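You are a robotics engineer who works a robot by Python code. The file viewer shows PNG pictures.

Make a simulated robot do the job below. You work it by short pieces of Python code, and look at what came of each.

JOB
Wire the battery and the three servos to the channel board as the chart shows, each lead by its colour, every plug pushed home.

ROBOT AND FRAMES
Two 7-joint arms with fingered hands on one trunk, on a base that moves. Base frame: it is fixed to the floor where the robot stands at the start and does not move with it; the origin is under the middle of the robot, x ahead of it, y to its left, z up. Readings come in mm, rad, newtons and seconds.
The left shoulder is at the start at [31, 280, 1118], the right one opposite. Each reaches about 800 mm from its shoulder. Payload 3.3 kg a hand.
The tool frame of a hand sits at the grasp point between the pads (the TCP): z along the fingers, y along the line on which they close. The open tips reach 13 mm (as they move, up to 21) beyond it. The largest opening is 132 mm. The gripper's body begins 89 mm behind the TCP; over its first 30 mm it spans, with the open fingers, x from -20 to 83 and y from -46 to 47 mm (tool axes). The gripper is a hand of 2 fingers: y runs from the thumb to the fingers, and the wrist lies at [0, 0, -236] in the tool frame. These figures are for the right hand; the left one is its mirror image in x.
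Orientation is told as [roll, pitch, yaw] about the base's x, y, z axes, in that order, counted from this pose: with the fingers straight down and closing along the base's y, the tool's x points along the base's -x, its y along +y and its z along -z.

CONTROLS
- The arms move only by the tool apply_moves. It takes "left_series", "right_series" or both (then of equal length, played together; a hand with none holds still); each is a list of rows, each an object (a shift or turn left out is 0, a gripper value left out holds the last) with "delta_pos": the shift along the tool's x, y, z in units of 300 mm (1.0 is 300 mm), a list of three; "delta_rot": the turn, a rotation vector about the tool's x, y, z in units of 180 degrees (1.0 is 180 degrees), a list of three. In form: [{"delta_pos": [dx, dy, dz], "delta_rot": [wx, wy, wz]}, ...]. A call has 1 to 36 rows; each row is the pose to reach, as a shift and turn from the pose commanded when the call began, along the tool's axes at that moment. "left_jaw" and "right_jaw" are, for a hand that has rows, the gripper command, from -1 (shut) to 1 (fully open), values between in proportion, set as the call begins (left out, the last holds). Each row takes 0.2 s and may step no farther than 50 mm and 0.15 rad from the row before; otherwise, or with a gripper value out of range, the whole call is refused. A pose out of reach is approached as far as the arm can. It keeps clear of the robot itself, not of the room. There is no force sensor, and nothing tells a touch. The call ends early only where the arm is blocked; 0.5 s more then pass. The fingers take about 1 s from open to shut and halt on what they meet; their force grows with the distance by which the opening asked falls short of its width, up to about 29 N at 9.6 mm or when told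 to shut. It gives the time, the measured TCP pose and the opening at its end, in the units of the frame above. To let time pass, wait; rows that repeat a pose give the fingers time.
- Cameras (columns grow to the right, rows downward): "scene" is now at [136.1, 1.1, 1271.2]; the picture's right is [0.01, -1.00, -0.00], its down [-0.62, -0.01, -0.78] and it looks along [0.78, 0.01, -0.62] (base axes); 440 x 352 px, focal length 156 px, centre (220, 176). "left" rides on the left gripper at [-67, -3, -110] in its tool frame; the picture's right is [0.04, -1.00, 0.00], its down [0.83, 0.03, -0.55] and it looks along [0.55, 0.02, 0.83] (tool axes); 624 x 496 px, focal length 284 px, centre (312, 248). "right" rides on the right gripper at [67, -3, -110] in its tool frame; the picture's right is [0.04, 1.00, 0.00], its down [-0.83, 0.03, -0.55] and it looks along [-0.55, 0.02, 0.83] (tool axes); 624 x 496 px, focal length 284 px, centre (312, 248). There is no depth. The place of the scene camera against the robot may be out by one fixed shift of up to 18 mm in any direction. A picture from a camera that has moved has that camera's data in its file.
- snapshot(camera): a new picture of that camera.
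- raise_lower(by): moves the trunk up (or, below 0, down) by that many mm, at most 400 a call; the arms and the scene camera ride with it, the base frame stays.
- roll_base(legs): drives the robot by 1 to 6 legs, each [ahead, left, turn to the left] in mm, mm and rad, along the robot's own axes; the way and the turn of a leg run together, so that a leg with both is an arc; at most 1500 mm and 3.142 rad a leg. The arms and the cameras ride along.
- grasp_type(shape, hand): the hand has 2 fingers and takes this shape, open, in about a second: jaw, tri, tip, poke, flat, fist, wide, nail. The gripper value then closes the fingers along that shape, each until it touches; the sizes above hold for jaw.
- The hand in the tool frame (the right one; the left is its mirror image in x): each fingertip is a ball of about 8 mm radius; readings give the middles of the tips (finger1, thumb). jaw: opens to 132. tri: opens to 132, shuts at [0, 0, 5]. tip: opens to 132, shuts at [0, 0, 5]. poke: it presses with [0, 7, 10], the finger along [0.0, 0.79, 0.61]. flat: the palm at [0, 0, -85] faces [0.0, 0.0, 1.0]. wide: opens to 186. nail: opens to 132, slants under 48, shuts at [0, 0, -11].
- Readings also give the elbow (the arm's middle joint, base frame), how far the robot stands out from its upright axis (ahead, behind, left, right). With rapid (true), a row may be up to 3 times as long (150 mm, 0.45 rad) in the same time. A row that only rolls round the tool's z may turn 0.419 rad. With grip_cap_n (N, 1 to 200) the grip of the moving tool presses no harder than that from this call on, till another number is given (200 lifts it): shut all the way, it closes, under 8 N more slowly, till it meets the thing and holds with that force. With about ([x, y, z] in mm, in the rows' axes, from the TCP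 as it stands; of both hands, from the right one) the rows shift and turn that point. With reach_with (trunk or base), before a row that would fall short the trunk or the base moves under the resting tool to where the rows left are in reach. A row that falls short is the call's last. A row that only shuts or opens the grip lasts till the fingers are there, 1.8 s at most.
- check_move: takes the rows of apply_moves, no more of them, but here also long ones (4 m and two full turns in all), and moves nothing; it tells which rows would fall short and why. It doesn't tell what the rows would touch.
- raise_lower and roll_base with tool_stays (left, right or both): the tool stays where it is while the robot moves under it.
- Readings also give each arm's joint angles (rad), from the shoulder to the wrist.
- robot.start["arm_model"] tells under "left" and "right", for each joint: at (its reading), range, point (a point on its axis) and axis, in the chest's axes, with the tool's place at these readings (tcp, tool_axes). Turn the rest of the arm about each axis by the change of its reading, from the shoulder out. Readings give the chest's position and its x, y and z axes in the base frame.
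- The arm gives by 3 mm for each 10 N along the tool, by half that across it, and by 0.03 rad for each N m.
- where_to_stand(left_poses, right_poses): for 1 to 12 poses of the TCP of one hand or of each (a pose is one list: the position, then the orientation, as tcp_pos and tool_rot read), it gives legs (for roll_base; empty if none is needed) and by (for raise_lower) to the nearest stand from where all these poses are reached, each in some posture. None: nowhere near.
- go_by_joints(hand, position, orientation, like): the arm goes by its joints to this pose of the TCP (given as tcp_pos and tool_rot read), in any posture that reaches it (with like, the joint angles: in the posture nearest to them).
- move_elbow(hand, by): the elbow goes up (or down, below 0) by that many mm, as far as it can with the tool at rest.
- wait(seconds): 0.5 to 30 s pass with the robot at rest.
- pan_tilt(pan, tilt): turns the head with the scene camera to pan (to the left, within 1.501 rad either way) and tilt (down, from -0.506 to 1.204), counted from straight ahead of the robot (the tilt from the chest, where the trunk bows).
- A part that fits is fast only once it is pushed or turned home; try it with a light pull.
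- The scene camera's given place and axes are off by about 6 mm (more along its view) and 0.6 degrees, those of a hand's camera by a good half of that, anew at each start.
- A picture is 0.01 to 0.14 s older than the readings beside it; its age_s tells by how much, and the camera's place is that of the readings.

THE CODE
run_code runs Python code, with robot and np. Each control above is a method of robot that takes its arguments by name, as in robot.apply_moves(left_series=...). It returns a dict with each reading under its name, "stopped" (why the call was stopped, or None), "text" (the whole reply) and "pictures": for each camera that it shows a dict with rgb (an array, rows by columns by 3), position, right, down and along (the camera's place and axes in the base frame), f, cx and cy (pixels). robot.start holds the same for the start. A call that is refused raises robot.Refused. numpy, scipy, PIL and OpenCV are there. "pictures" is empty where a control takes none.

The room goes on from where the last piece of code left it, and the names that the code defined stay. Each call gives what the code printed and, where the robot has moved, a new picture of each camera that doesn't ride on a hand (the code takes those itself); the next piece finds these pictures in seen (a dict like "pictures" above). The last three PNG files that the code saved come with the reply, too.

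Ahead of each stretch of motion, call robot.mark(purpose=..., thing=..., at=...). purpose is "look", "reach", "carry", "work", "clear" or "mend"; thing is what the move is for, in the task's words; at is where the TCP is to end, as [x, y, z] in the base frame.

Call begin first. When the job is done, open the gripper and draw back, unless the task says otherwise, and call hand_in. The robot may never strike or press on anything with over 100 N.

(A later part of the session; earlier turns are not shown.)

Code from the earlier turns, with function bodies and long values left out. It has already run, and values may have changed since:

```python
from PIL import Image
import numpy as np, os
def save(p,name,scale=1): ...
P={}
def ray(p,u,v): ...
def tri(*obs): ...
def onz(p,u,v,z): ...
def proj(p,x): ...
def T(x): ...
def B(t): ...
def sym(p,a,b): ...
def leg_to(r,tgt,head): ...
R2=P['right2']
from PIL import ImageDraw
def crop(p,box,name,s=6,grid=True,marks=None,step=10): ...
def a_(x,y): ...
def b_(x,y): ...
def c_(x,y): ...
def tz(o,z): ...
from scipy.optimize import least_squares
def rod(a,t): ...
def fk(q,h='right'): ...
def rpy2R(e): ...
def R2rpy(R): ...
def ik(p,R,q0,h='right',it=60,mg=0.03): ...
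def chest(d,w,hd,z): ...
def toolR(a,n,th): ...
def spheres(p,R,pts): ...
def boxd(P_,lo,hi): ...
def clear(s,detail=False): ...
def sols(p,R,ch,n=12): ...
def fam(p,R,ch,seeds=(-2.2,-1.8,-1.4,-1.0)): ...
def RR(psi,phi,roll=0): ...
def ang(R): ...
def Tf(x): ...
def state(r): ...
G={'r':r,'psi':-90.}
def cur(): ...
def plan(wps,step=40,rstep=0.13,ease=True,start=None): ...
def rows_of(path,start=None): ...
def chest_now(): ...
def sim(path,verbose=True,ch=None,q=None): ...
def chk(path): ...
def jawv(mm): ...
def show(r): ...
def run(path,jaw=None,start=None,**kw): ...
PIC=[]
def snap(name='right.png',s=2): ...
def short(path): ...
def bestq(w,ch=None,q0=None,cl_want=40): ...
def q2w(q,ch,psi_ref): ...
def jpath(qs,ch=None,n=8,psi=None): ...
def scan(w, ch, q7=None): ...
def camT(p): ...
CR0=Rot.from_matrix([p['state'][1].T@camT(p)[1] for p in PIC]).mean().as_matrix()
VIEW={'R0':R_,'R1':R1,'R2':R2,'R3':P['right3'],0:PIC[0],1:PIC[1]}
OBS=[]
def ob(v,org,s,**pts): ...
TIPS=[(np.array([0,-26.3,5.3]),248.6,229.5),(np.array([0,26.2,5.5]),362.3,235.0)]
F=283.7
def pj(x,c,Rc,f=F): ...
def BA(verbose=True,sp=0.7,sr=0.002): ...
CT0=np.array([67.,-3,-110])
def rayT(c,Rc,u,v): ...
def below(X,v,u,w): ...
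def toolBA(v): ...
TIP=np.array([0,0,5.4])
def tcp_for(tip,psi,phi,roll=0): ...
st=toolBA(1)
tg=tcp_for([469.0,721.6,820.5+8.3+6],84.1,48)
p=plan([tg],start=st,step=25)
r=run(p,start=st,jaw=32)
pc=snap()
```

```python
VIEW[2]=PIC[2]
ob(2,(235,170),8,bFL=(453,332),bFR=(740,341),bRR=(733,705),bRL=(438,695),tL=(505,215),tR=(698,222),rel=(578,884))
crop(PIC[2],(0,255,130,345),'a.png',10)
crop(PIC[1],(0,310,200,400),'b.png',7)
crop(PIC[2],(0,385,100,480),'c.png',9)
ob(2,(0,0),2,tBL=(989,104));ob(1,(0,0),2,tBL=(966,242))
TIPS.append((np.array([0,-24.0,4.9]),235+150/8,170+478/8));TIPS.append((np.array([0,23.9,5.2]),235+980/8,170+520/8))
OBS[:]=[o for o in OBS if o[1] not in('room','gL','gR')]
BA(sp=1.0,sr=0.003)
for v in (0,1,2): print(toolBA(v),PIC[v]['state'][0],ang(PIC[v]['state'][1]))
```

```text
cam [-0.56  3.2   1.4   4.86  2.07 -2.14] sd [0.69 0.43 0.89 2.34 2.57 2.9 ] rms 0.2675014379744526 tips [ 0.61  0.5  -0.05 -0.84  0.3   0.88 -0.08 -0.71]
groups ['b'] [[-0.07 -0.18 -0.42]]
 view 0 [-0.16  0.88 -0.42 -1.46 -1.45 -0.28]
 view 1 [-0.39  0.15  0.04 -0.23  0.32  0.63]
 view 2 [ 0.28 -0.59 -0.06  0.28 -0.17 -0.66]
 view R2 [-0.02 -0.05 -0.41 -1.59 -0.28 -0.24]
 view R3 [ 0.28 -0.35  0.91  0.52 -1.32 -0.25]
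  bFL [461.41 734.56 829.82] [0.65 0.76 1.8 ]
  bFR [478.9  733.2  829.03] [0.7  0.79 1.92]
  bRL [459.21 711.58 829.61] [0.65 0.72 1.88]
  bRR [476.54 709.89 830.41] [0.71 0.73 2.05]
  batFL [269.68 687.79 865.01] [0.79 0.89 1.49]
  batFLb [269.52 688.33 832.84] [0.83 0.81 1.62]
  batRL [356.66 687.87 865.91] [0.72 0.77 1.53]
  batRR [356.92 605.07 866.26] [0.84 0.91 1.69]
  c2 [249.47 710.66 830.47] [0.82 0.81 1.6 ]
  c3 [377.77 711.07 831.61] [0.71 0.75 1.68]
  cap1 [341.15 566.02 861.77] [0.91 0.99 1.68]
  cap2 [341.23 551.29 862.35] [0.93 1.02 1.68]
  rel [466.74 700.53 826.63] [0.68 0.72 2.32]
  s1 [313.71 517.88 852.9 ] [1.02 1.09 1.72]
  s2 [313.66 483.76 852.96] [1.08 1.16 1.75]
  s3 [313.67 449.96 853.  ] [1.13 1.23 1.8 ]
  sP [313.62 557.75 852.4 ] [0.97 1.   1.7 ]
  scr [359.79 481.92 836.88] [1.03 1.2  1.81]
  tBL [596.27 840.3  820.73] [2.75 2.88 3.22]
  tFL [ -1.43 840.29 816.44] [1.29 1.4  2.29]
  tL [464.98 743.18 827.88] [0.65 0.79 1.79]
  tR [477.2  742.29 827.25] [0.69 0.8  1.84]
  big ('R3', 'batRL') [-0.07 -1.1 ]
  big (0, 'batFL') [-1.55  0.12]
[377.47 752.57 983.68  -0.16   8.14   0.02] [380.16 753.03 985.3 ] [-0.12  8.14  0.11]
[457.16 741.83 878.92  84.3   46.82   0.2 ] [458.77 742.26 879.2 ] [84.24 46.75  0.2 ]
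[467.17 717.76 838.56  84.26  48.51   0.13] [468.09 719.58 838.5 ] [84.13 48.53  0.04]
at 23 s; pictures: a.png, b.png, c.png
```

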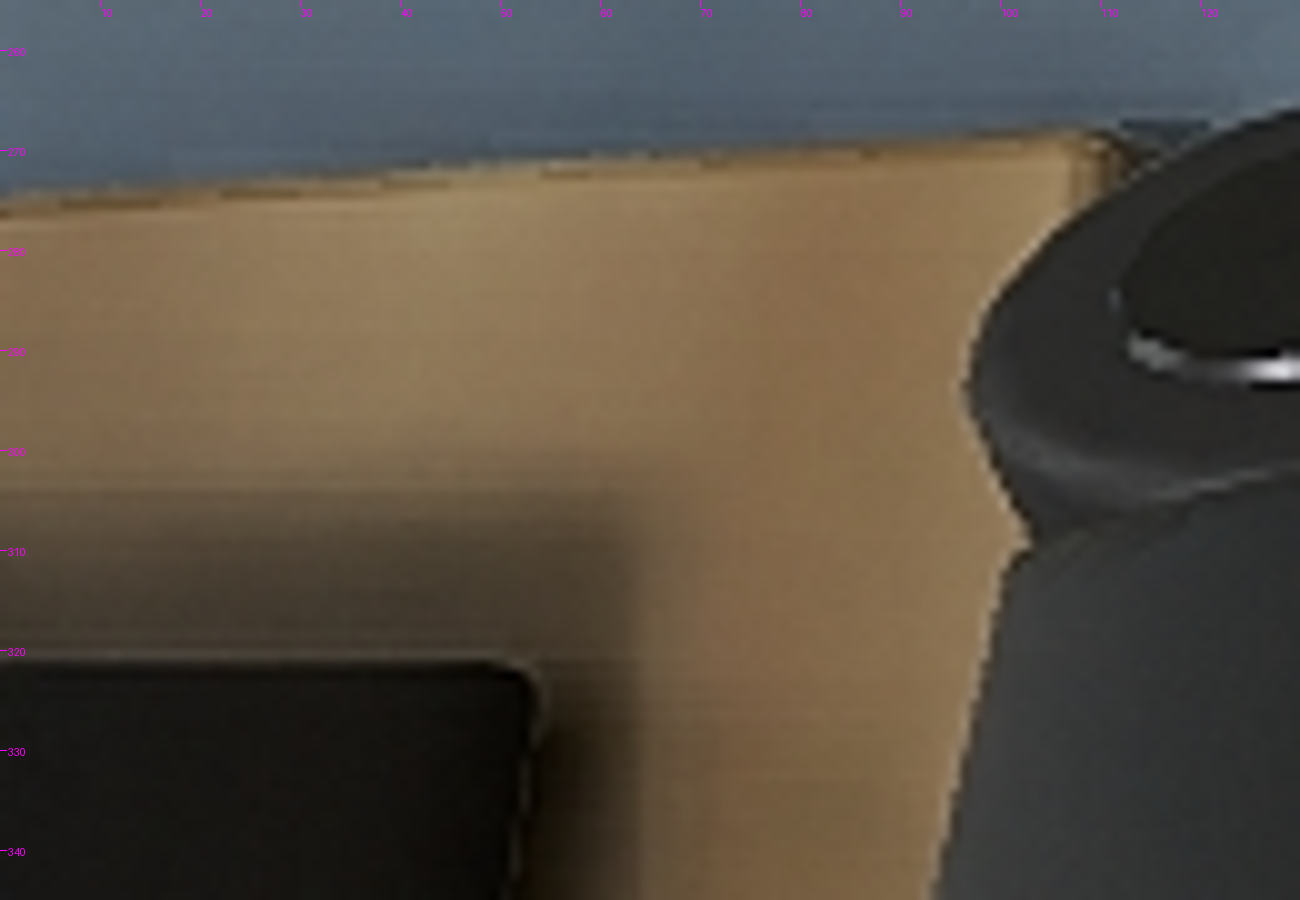

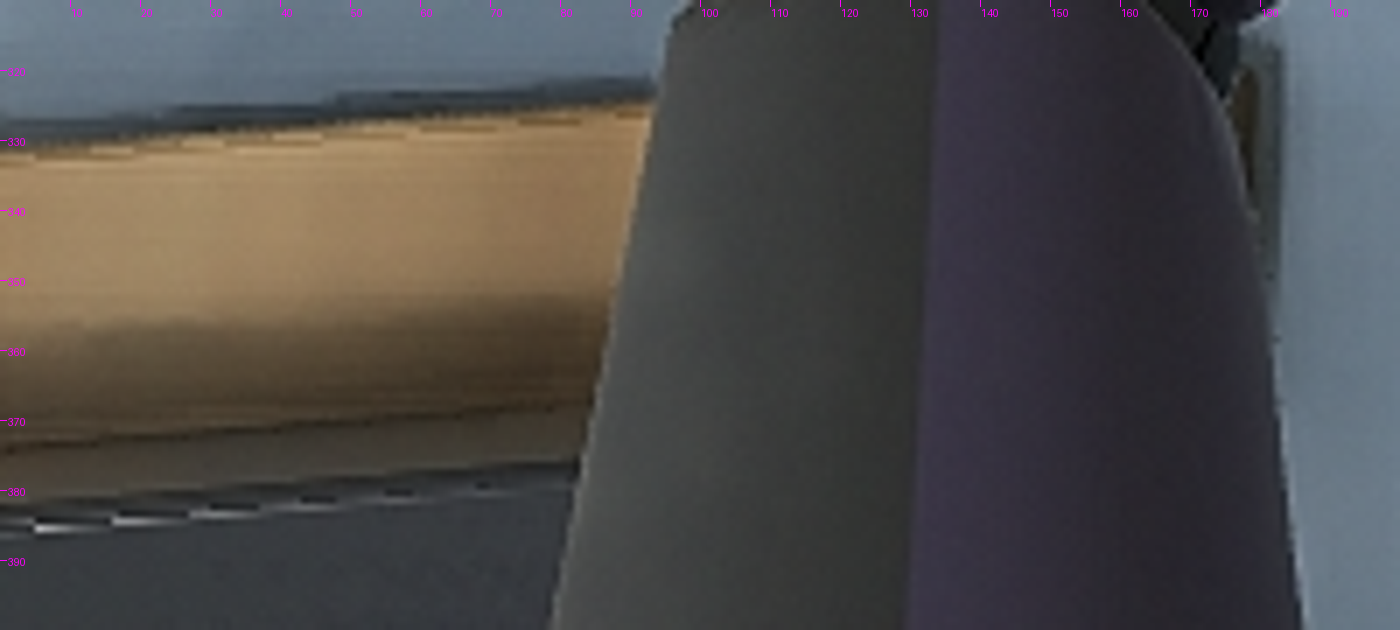

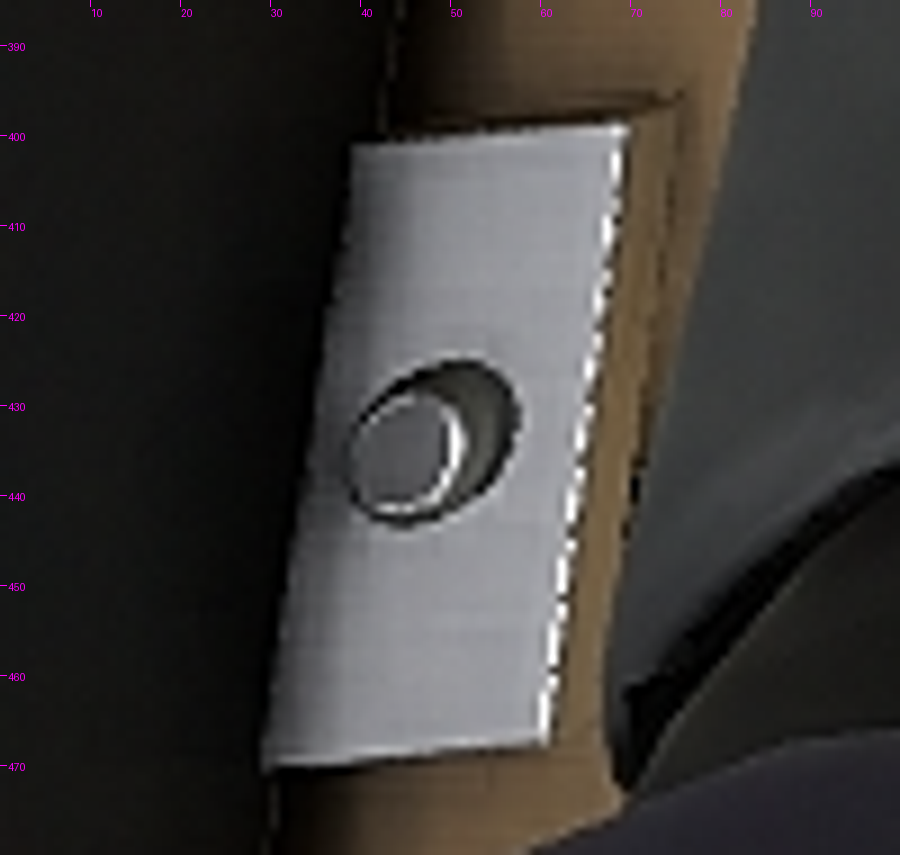

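```python
ob(2,(0,385),9,bscr=(400,452),bk1=(627,125),bk2=(548,745))
ob(0,(330,165),8,bscr=(722,224),bk1=(622,173),bk2=(825,177))
ob(2,(0,255),10,c3=(1088,138))
OBS[:]=[o for o in OBS if not(o[1]=='batFL' and o[0]==0) and o[1] not in('batRL',)]
BA(sp=0.3,sr=0.0007)
for v in (0,1,2): print(toolBA(v))
print('plug bottom',below(G['X']['bFL'],'R3',16.0,59.9),below(G['X']['bRL'],'R3',9.8,41.9),'board bottom',below(G['X']['c2'],'R3',151.1,49.5))
print(below((G['X']['bRL']+G['X']['bRR'])/2,2,235+580/8,170+737/8))
```

```text
cam [-0.37  3.62  1.18  8.02  1.52 -1.84] sd [0.56 0.31 0.67 1.12 1.71 1.59] rms 0.17884961464355417 tips [ 0.69  0.4  -0.22 -0.8   0.36  0.78 -0.25 -0.67]
groups ['b'] [[0.35 0.56 0.14]]
 view 0 [ 0.04  0.08 -0.08  0.09 -0.11  0.24]
 view 1 [-0.31  0.25 -0.02  0.02  0.12  0.11]
 view 2 [ 0.28 -0.42  0.1  -0.03  0.01 -0.1 ]
 view R2 [ 0.01  0.01 -0.02  0.03 -0.02 -0.02]
 view R3 [-0.02  0.02  0.02  0.05  0.06 -0.15]
  bFL [461.4  734.55 830.33] [0.31 0.38 1.06]
  bFR [478.85 733.16 829.71] [0.35 0.41 1.2 ]
  bRL [459.25 711.6  830.07] [0.32 0.37 1.09]
  bRR [476.54 709.91 831.04] [0.35 0.38 1.27]
  batFL [270.22 688.94 864.46] [0.72 0.53 1.32]
  batFLb [269.5  688.33 833.28] [0.55 0.49 1.05]
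  batRR [357.26 605.12 866.81] [0.58 0.72 1.22]
  bk1 [369.57 658.29 833.87] [0.63 0.46 1.22]
  bk2 [370.35 634.93 834.52] [0.67 0.56 1.27]
  bscr [365.05 647.13 837.69] [0.67 0.5  1.22]
  c2 [249.47 710.61 830.97] [0.53 0.47 1.01]
  c3 [377.6  710.81 832.09] [0.39 0.36 0.92]
  cap1 [341.55 566.19 862.19] [0.64 0.8  1.15]
  cap2 [341.65 551.5  862.7 ] [0.65 0.83 1.14]
  rel [466.78 700.56 827.14] [0.34 0.39 1.49]
  s1 [314.18 518.15 853.12] [0.73 0.88 1.12]
  s2 [314.16 484.12 853.03] [0.75 0.95 1.09]
  s3 [314.2  450.39 852.9 ] [0.78 1.02 1.08]
  sP [314.04 557.9  852.78] [0.7  0.8  1.16]
  scr [360.17 482.35 836.85] [0.69 1.01 1.16]
  tBL [595.46 840.03 821.33] [1.4  1.47 1.63]
  tFL [ -1.02 839.88 818.51] [0.85 0.81 1.52]
  tL [464.95 743.16 828.42] [0.31 0.38 1.05]
  tR [477.15 742.28 827.82] [0.33 0.39 1.08]
[377.66 751.76 984.02  -0.13   8.06   0.11]
[457.24 741.93 878.85  84.27  46.84   0.19]
[467.17 717.93 838.72  84.29  48.49   0.13]
plug bottom [821.61] [820.97] board bottom [821.94]
[820.56]
at 23 s; pictures: none, as the robot has not moved
```

```python
def camC(p):
    c,Rc=camT(p);Rt=Rc@CR0.T;t=c-Rt@CT0;return t+Rt@G['ct'],Rt@G['cr']
def toolC(p):
    c,Rc=camT(p);Rt=Rc@CR0.T;a=ang(Rt);a[0]+=360*np.round((G['psi']-a[0])/360);return np.r_[c-Rt@CT0,a]
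def tipC(p):
    w=toolC(p);return w[:3]+RR(*w[3:])@TIP
def nudge(d,n=1,jaw=None,dang=(0,0,0),about=None,**kw):
    st=toolC(PIC[-1]);st=st.copy()
    path=[]
    for i in range(1,n+1):
        a=st[3:]+np.array(dang)*i/n;ab=np.zeros(3) if about is None else np.array(about)
        path.append(np.r_[st[:3]+RR(*st[3:])@ab-RR(*a)@ab+np.array(d)*i/n,a])
    return run(np.array(path),start=st,jaw=jaw,**kw)
print(tipC(PIC[2]))
r=nudge([1.3,0,-7.2],n=2)
pc=snap();print(tipC(pc),toolC(pc),r['right_fingertips'])
crop(pc,(235,170,385,300),'a.png',8)
```

```text
[467.29 722.38 835.04]
t 23.8 stop None pose [469.7 719.  834.   84.2  48.6   0.1] w 32.5 q [ 0.6   1.21 -2.23  1.1   0.83 -0.13 -2.79] elb [ 391.2  477.4 1230.1] chest [-149.2  404.8 1343.2]
PIC 3
[467.99 722.5  828.99] [467.59 718.47 832.57  84.3   48.56   0.1 ] [[0.0, 23.8, 4.9], [0.2, -24.6, 4.6]]
at 24 s; pictures: scene, right.png, a.png
```

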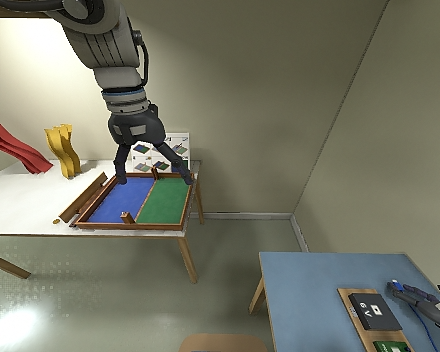

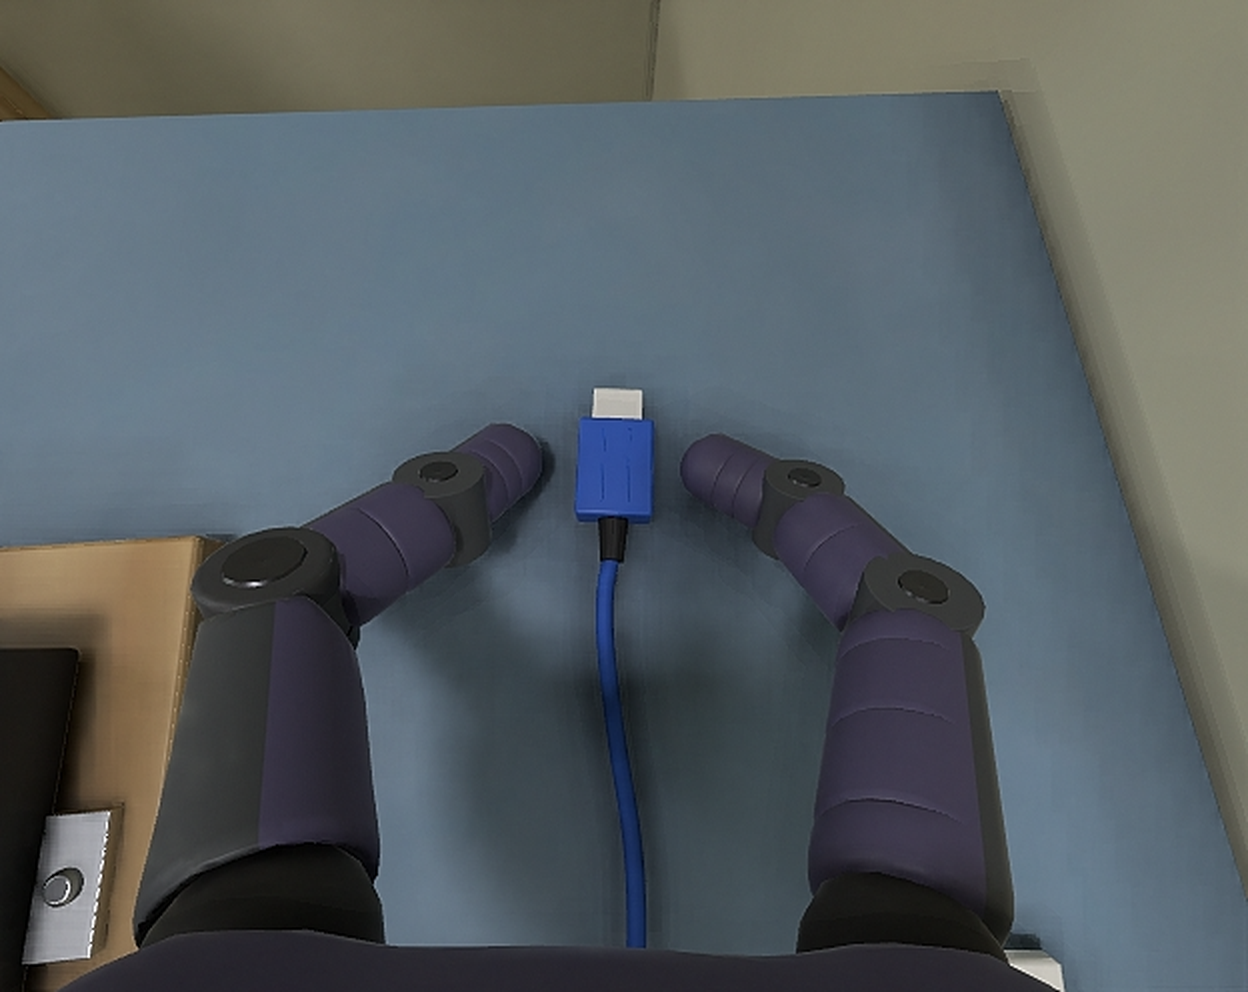

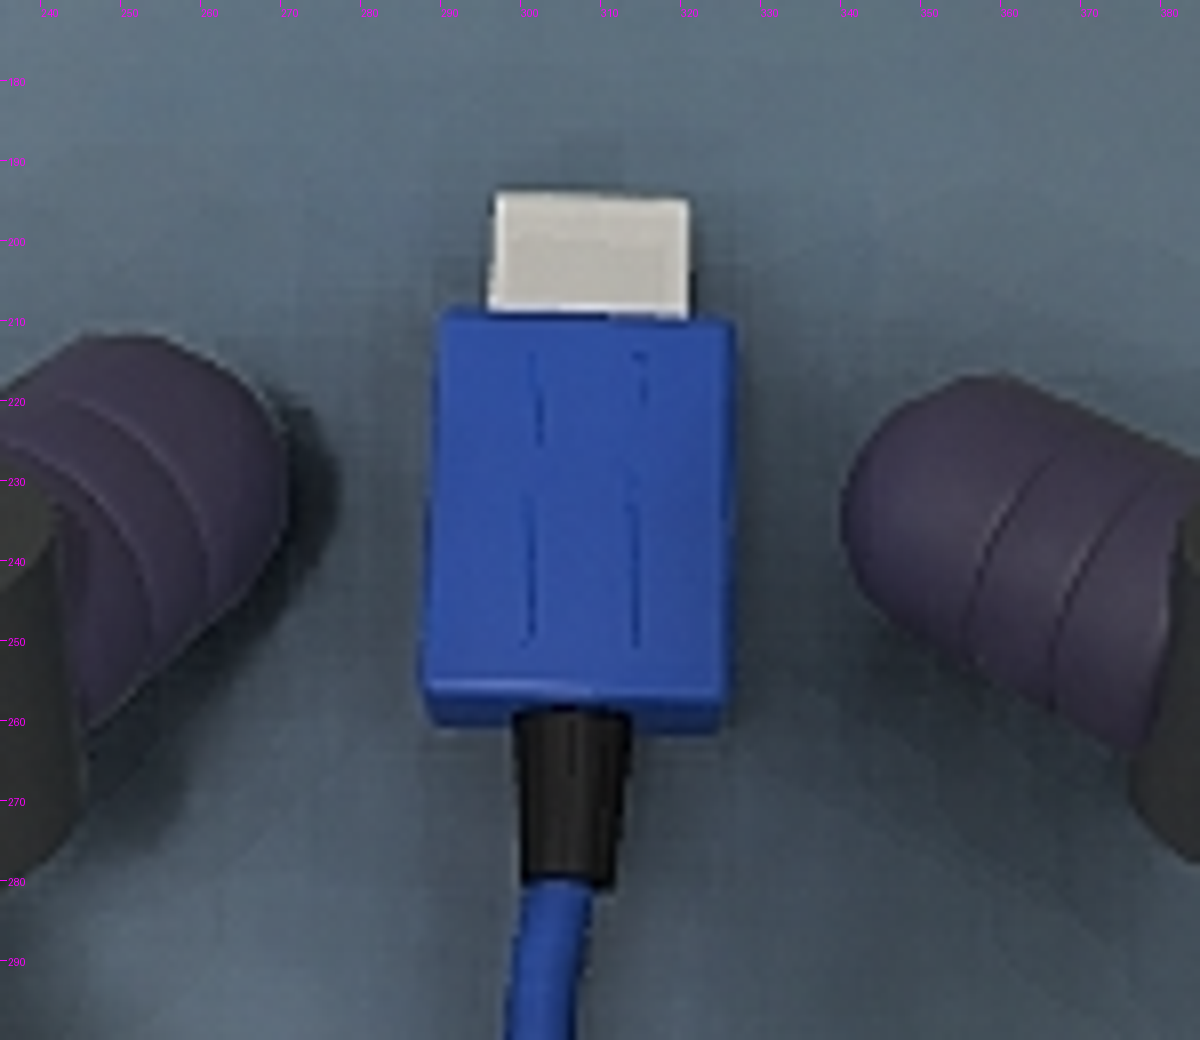

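```python
r=nudge([0,0,0],n=1,jaw=0,grip_cap_n=18)
pc=snap(None);print(tipC(pc),r['right_fingertips'])
crop(pc,(235,170,385,300),'a.png',8)
robot.mark(purpose='carry',thing='blue lead',at=list(B([318,518,890])))
r=nudge([0,3,20],n=3)
pc=snap();print(tipC(pc),r['right_fingertips'])
crop(pc,(235,170,385,300),'b.png',8)
```

```text
t 24.5 stop None pose [469.1 718.7 834.2  84.1  48.6   0.2] w 18.4 q [ 0.59  1.21 -2.23  1.1   0.83 -0.13 -2.79] elb [ 391.2  477.4 1230.1] chest [-147.8  404.1 1343.5]
PIC 4
[467.1  722.66 829.89] [[0.1, 17.3, 5.0], [-0.1, -18.0, 5.1]]
t 25.7 stop None pose [471.5 721.3 852.6  84.   48.7   0. ] w 13.3 q [ 0.67  1.28 -2.23  1.22  0.79 -0.12 -2.86] elb [ 402.8  477.6 1254.2] chest [-148.   404.5 1343.6]
PIC 5
[469.79 725.76 849.45] [[0.3, 15.4, 5.4], [0.2, -15.3, 5.0]]
at 26 s; pictures: scene, a.png, right.png, b.png
```

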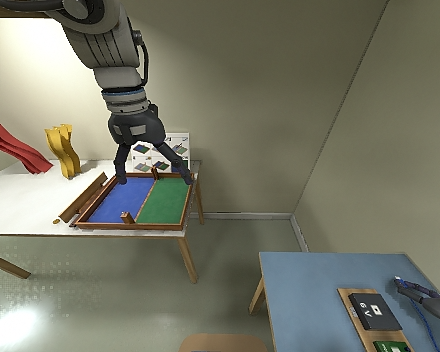

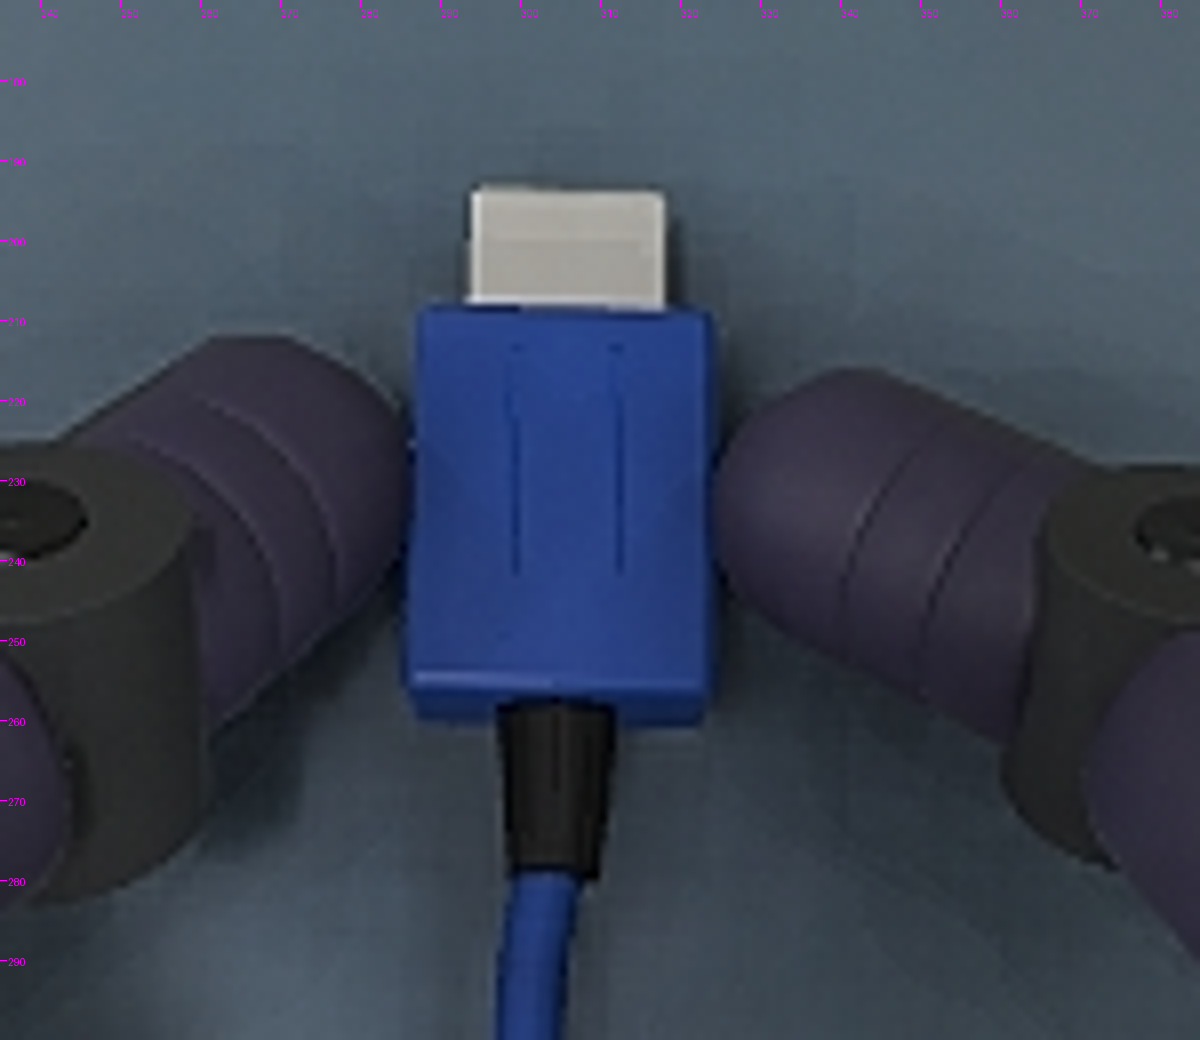

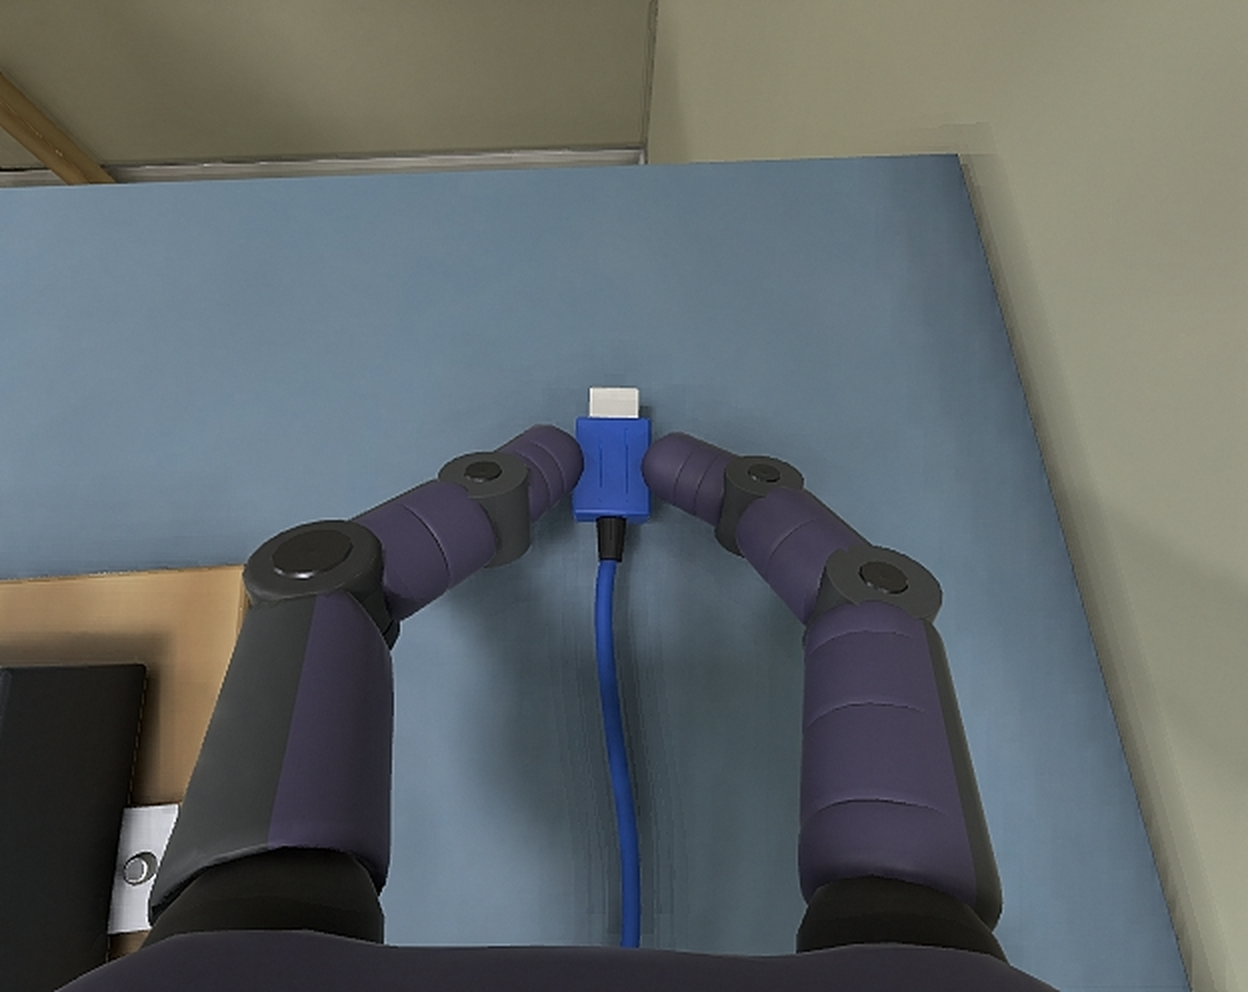

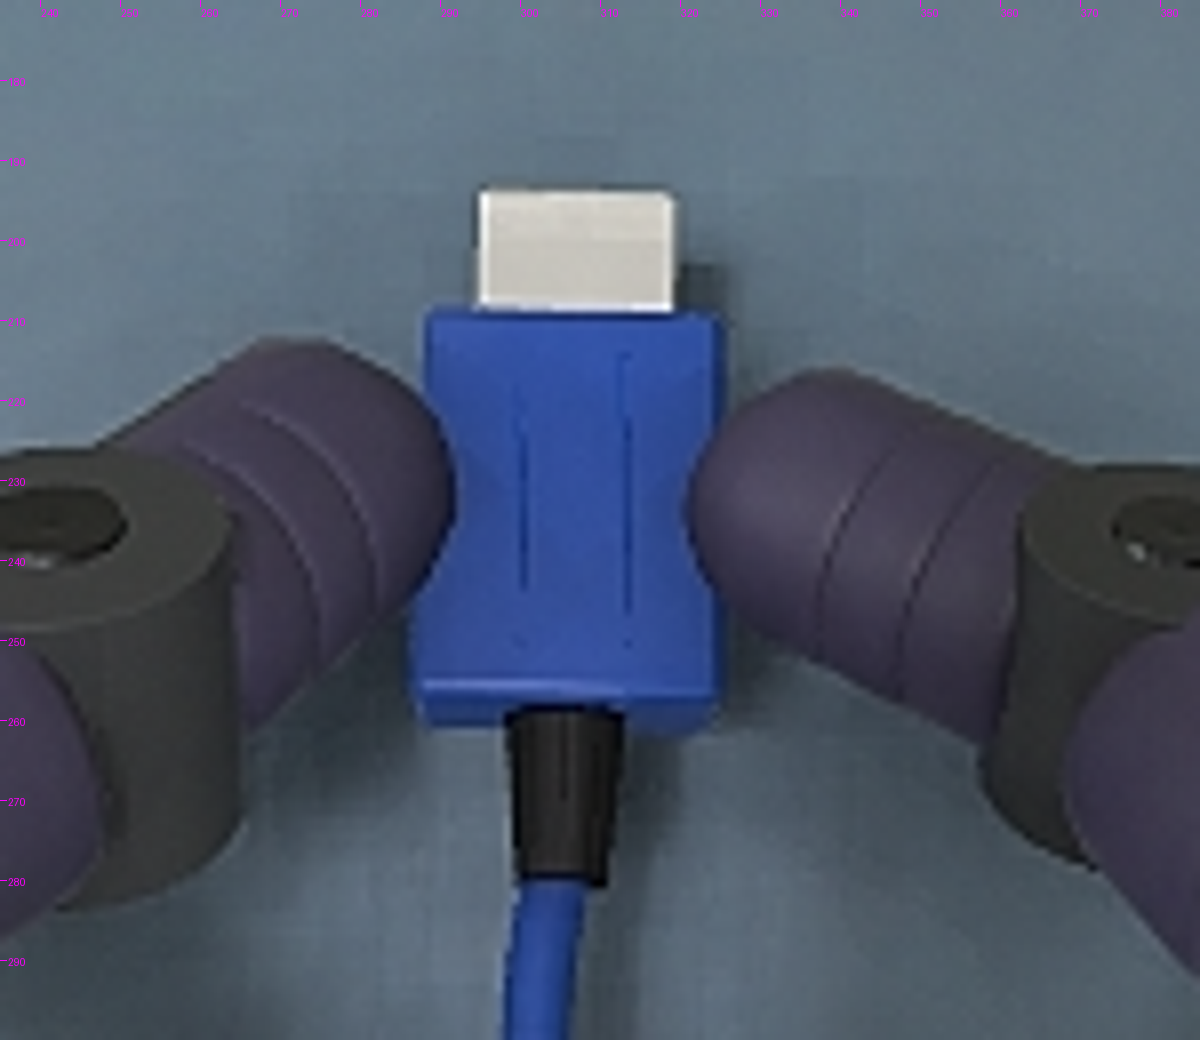

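```python
def plug_in_tool(phi,ahead=20.4,below_=3.5):
    R=RR(0,phi);return R.T@np.array([1.,0,0]),TIP+R.T@np.array([ahead,0,-below_])
a_t,tp_t=plug_in_tool(48.56)
def ins_pose(sock,h,phi,tp,psi=0,roll=0):
    R=RR(psi,phi,roll);return np.r_[np.array(sock,float)+[0,0,h]-R@tp,psi,phi,roll]
SOCK={'1':np.array([314.2,518.1,853.0])}
st=toolC(PIC[-1]);tg=ins_pose(SOCK['1'],14,48.56-90,tp_t);print(st,tg)
p=plan([[450,705,905,65,30],[375,600,935,25,-15],tg],start=st);print(len(p),robot.check_move(right_series=rows_of(p,st))['text']);sim(p)
```

```text
[469.39 721.72 853.01  84.25  48.77   0.08] [321.27 518.1  891.45   0.   -41.44   0.  ]
18 every row is in reach
right fingertips at the last pose, as now bent (base frame): [[680.0, 418.0, 886.0], [674.0, 448.0, 886.0]]
0 [465. 719. 870.  79.  44.   0.] [ 0.87  1.41 -2.23  1.46  0.53 -0.2  -2.92] err 0.0 elb [ 415.  466. 1286.] board (47, 18)
3 [449. 704. 906.  64.  29.   0.] [ 1.19  1.59 -2.03  1.78 -0.28 -0.41 -2.69] err 0.0 elb [ 424.  438. 1324.] board (67, 18)
6 [426. 675. 922.  50.  13.   0.] [ 1.33  1.54 -1.88  1.79 -0.88 -0.3  -2.26] err 0.0 elb [ 422.  456. 1326.] board (83, 18)
9 [398. 634. 932.  36.  -3.   0.] [ 1.38  1.52 -1.84  1.71 -1.14 -0.03 -2.02] err 0.0 elb [ 421.  464. 1328.] board (93, 18)
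12 [369. 591. 934.  22. -18.   0.] [ 1.34  1.56 -1.86  1.61 -1.15  0.28 -1.91] err 0.0 elb [ 423.  453. 1328.] board (91, 18)
15 [338. 544. 910.   7. -34.   0.] [ 1.18  1.58 -2.03  1.51 -0.84  0.63 -1.79] err 0.0 elb [ 423.  440. 1323.] board (60, 18)
17 [321. 518. 891.  -0. -41.   0.] [ 1.04  1.56 -2.18  1.45 -0.46  0.82 -1.61] err 0.0 elb [ 423.  439. 1315.] board (36, 17)
at 26 s; pictures: scene
```

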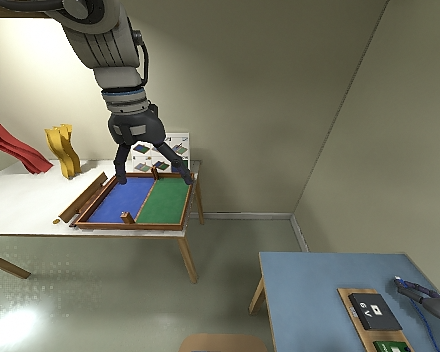

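```python
r=run(p,start=st)
pc=snap();print(toolC(pc),r['right_fingertips'])
crop(pc,(215,130,405,290),'a.png',7)
```

```text
t 29.9 stop None pose [322.6 520.9 890.9  -0.1 -41.7  -0.3] w 15.0 q [ 0.92  1.56 -2.06  1.44 -0.47  0.83 -1.62] elb [ 419.9  440.4 1316.8] chest [-148.   404.3 1343.6]
PIC 6
[321.36 521.66 889.55  -0.31 -41.56  -0.19] [[0.1, 14.4, 3.8], [-0.1, -15.4, 4.2]]
at 30 s; pictures: scene, right.png, a.png
```

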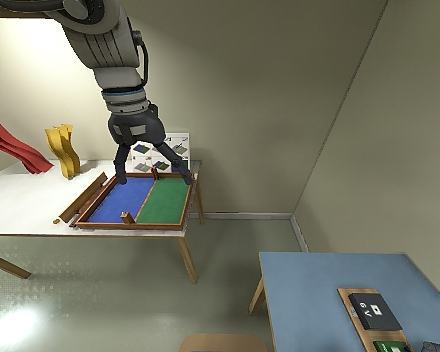

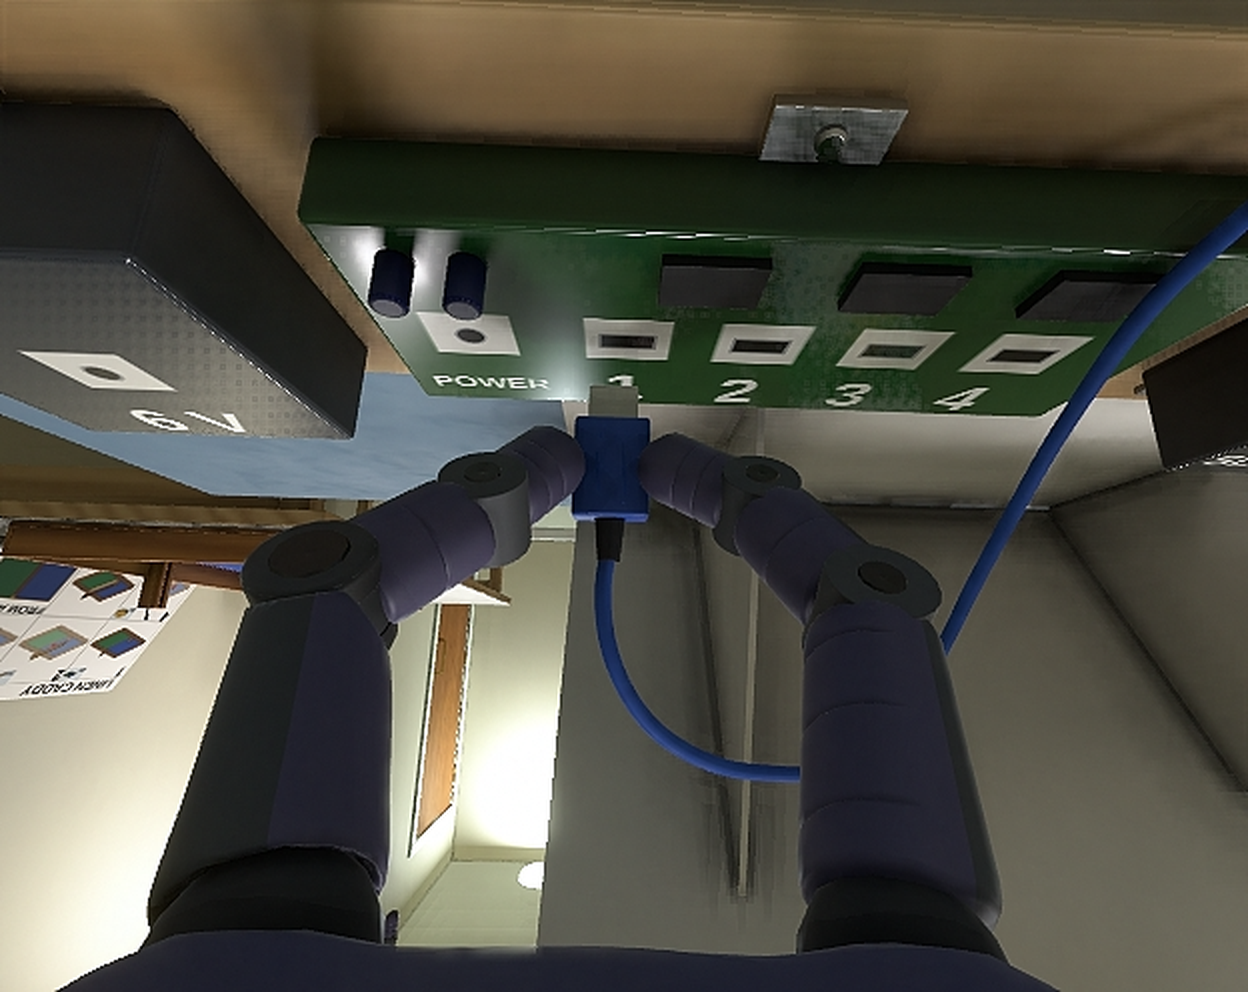

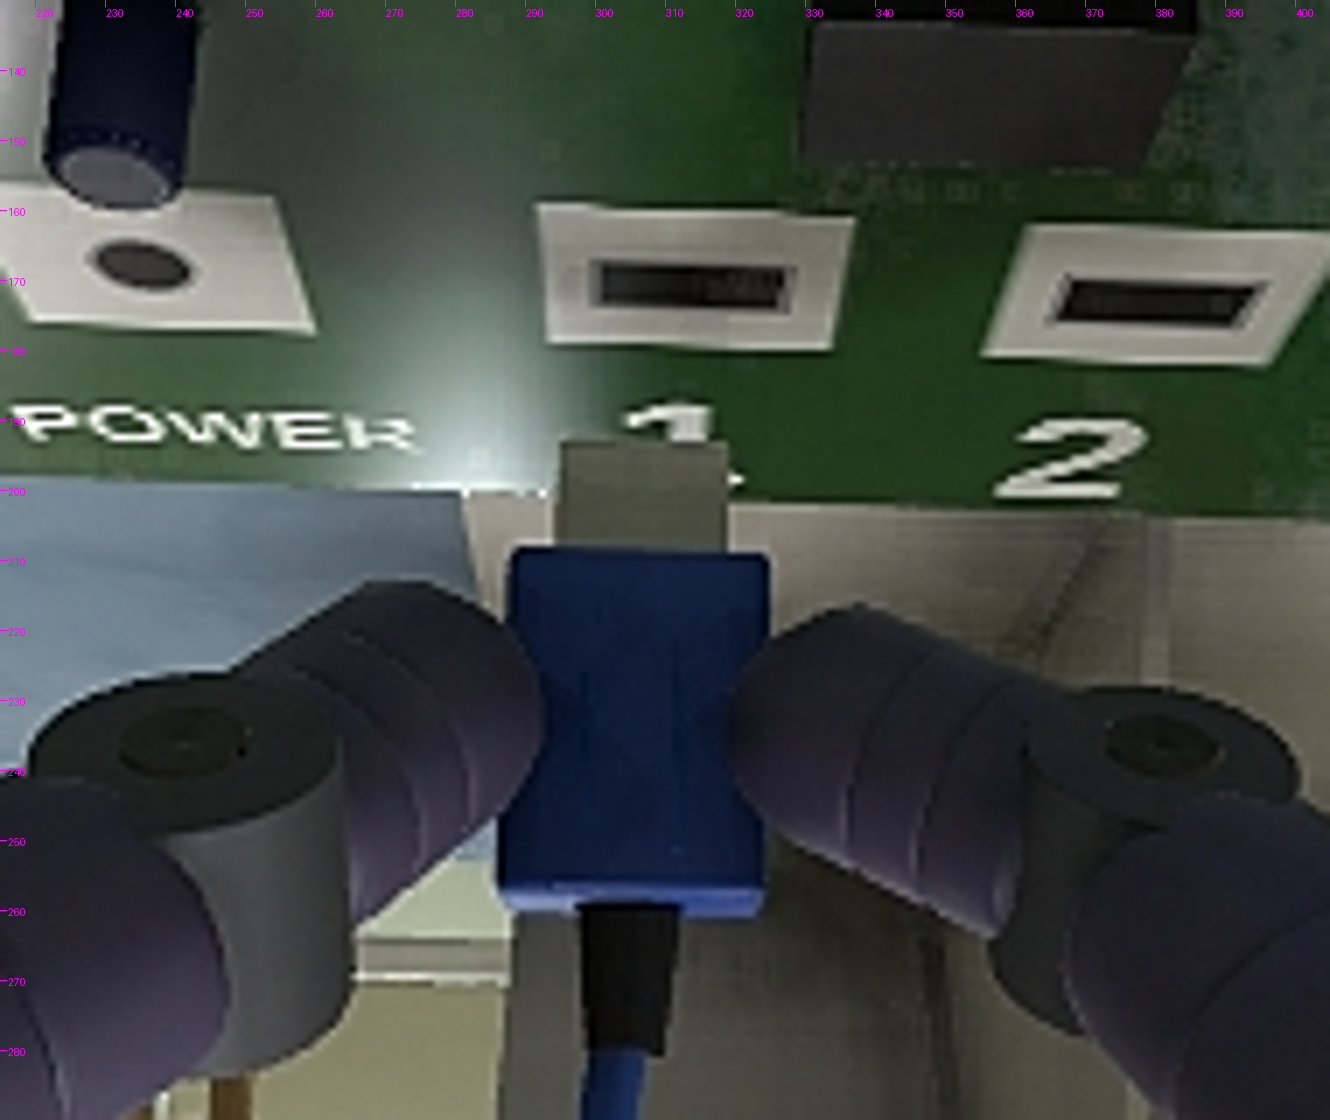

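```python
from scipy.ndimage import map_coordinates, gaussian_filter
def edge_pts(img,a,b,rad=2.5,trim=0.15,n=None,pol=0,chan=None):
    a=np.array(a,float);b=np.array(b,float);L=np.linalg.norm(b-a);t=(b-a)/L;nr=np.array([-t[1],t[0]])
    n=n or max(3,int(L*(1-2*trim)/1.5));ss=np.linspace(trim,1-trim,n);o=np.arange(-rad-1,rad+1.01,0.25);out=[]
    for s in ss:
        c=a+s*(b-a);xy=c+o[:,None]*nr
        pr=np.stack([np.mean([map_coordinates(img[:,:,k],[xy[:,1]-0.5+e*t[1],xy[:,0]-0.5+e*t[0]],order=1) for e in(-.7,0,.7)],0) for k in range(3)],1)
        g=pr[4:]-pr[:-4];oo=o[2:-2]
        m=np.linalg.norm(g,axis=1) if chan is None else np.abs(g@np.array(chan))
        if pol: m=m*(np.sign(g.sum(1))==pol)
        i=np.argmax(m*(np.abs(oo)<=rad))
        if m[i]<8: continue
        j=slice(max(0,i-4),i+5);w=np.maximum(0,m[j]-0.4*m[i]);out.append(c+nr*(w@oo[j])/w.sum())
    return np.array(out).reshape(-1,2)
def fit_edges(pics,model,x0,prior=None,its=(3,2,1.5),draw=None):
    # model(x)-> list per picture of segments (A,B,opts) in table frame ; pics: list of (pic,(c,Rc))
    x=np.array(x0,float)
    for rad in its:
        data=[]
        for (p,cam),segs in zip(pics,model(x)):
            img=np.asarray(p['rgb']).astype(float)
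            data.append([edge_pts(img,pj(A_,*cam),pj(B_,*cam),rad=min(rad,o.get('rad',9)),**{k:v for k,v in o.items() if k!='rad'}) for A_,B_,o in segs])
        def res(x):
            out=[]
            for (p,cam),segs,dd in zip(pics,model(x),data):
                for (A_,B_,o),pts in zip(segs,dd):
                    a=pj(A_,*cam);b=pj(B_,*cam);t=(b-a)/np.linalg.norm(b-a);out.append(((pts-a)@np.array([-t[1],t[0]]))/0.35)
            if prior is not None: out.append(prior(x))
            return np.concatenate(out)
        s=least_squares(res,x,loss='soft_l1');x=s.x
    sd=np.sqrt(np.diag(np.linalg.pinv(s.jac.T@s.jac)))
    G['fit']=(pics,model(x),data)
    return x,sd,np.sqrt(np.mean(s.fun**2))*0.35
def draw_fit(i,box,name,s=7,extra=()):
    pics,segs,data=G['fit'];p,cam=pics[i]
    crop(p,box,name,s);im=Image.open(name);d=ImageDraw.Draw(im);o=np.array(box[:2])
    for A_,B_,_ in list(segs[i])+list(extra): d.line([tuple((pj(A_,*cam)-o)*s),tuple((pj(B_,*cam)-o)*s)],fill=(255,0,255))
    for pts in data[i]:
        for q in (pts-o)*s: d.ellipse([q[0]-1,q[1]-1,q[0]+1,q[1]+1],fill=(0,255,255))
    im.save(name)
def rect(c,hd,hw,yaw=0,**o):
    Rz=rod([0,0,1],yaw);q=[np.array(c)+Rz@np.array([a*hd,b*hw,0]) for a,b in((-1,-1),(-1,1),(1,1),(1,-1))]
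    return [(q[i],q[(i+1)%4],o) for i in range(4)]
def chan_model(x,which=(0,1,2,3),slots=True):
    d,w,z,yaw,pitch,pd,pw,sd_,sw=x[:9];segs=[]
    for k in which:
        c=np.array([d,w,z])+rod([0,0,1],yaw/1000)@np.array([0,-pitch*k,0])
        segs+=rect(c,pd/2,pw/2,yaw/1000,rad=2.0)
        if slots: segs+=rect(c,sd_/2,sw/2,yaw/1000,rad=2.0)
    return segs
VIEW[6]=PIC[6]
ob(6,(215,130),7,s1=(692,286),s2=(1155,301),sP=(143,266),cap2=(113,177))
ob(6,(0,0),2,s3=(896,351),s4=(1024,356),sB=(100,373),scr=(830,146),batRR=(129,260),cap1=(388,307))
BA(sp=0.3,sr=0.0007)
x,sd,e=fit_edges([(PIC[6],G['cams'][6]),(PIC[0],G['cams'][0])],lambda x:[chan_model(x),chan_model(x,(0,1))],[*G['X']['s1'],0,34,21,21.8,6.5,14])
print(x,sd,e);draw_fit(0,(280,145,560,200),'a.png',6)
```

```text
cam [-0.89  3.68  1.9   8.48  2.28 -1.8 ] sd [0.35 0.27 0.41 0.97 1.41 1.3 ] rms 0.19817599956284057 tips [ 0.28  0.39  0.13 -0.76 -0.01  0.78  0.07 -0.63]
groups ['b'] [[0.41 1.4  0.19]]
 view 0 [ 0.19  0.2  -0.21  0.33 -0.3   0.18]
 view 1 [-0.38  0.23 -0.03  0.02  0.13  0.11]
 view 2 [ 0.19 -0.38  0.12 -0.02  0.01 -0.11]
 view 6 [ 0.   -0.19  0.17  0.01  0.03  0.07]
 view R2 [ 0.01  0.03 -0.03  0.04 -0.04 -0.06]
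 view R3 [-0.06  0.07 -0.02  0.16  0.24 -0.07]
  bFL [461.35 734.78 829.77] [0.31 0.33 0.81]
  bFR [478.77 733.41 829.11] [0.34 0.35 0.97]
  bRL [459.2  711.86 829.52] [0.31 0.3  0.85]
  bRR [476.47 710.19 830.44] [0.34 0.31 1.03]
  batFL [270.22 689.22 863.92] [0.7  0.5  1.14]
  batFLb [269.65 688.6  832.48] [0.52 0.46 0.82]
  batRR [357.22 605.08 865.02] [0.41 0.35 0.46]
  bk1 [369.58 658.6  833.09] [0.61 0.4  0.99]
  bk2 [370.35 635.24 833.7 ] [0.65 0.5  1.04]
  bscr [365.06 647.44 836.89] [0.64 0.44 0.98]
  c2 [249.6  710.9  830.21] [0.5  0.43 0.75]
  c3 [377.64 711.08 831.44] [0.37 0.31 0.65]
  cap1 [341.74 567.14 862.18] [0.47 0.34 0.46]
  cap2 [341.79 552.31 862.38] [0.49 0.34 0.46]
  rel [466.73 700.85 826.54] [0.33 0.31 1.32]
  s1 [314.35 518.65 852.  ] [0.6  0.39 0.48]
  s2 [314.51 485.08 851.95] [0.68 0.46 0.5 ]
  s3 [314.2  450.42 851.57] [0.71 0.56 0.5 ]
  s4 [314.53 417.67 851.77] [0.89 0.75 0.58]
  sB [313.68 647.26 865.59] [0.69 0.67 0.56]
  sP [314.06 558.26 851.84] [0.54 0.35 0.48]
  scr [359.99 483.49 837.06] [0.6  0.47 0.58]
  tBL [595.17 840.16 820.79] [1.37 1.46 1.57]
  tFL [ -0.96 840.14 817.31] [0.82 0.76 1.11]
  tL [464.89 743.37 827.86] [0.31 0.33 0.82]
  tR [477.07 742.5  827.28] [0.32 0.34 0.84]
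[314.16 518.59 851.72   4.23  33.45  18.86  21.72   5.92  13.35] [0.07 0.04 0.05 0.76 0.03 0.06 0.06 0.1  0.11] 0.3187088629802873
at 30 s; pictures: a.png
```

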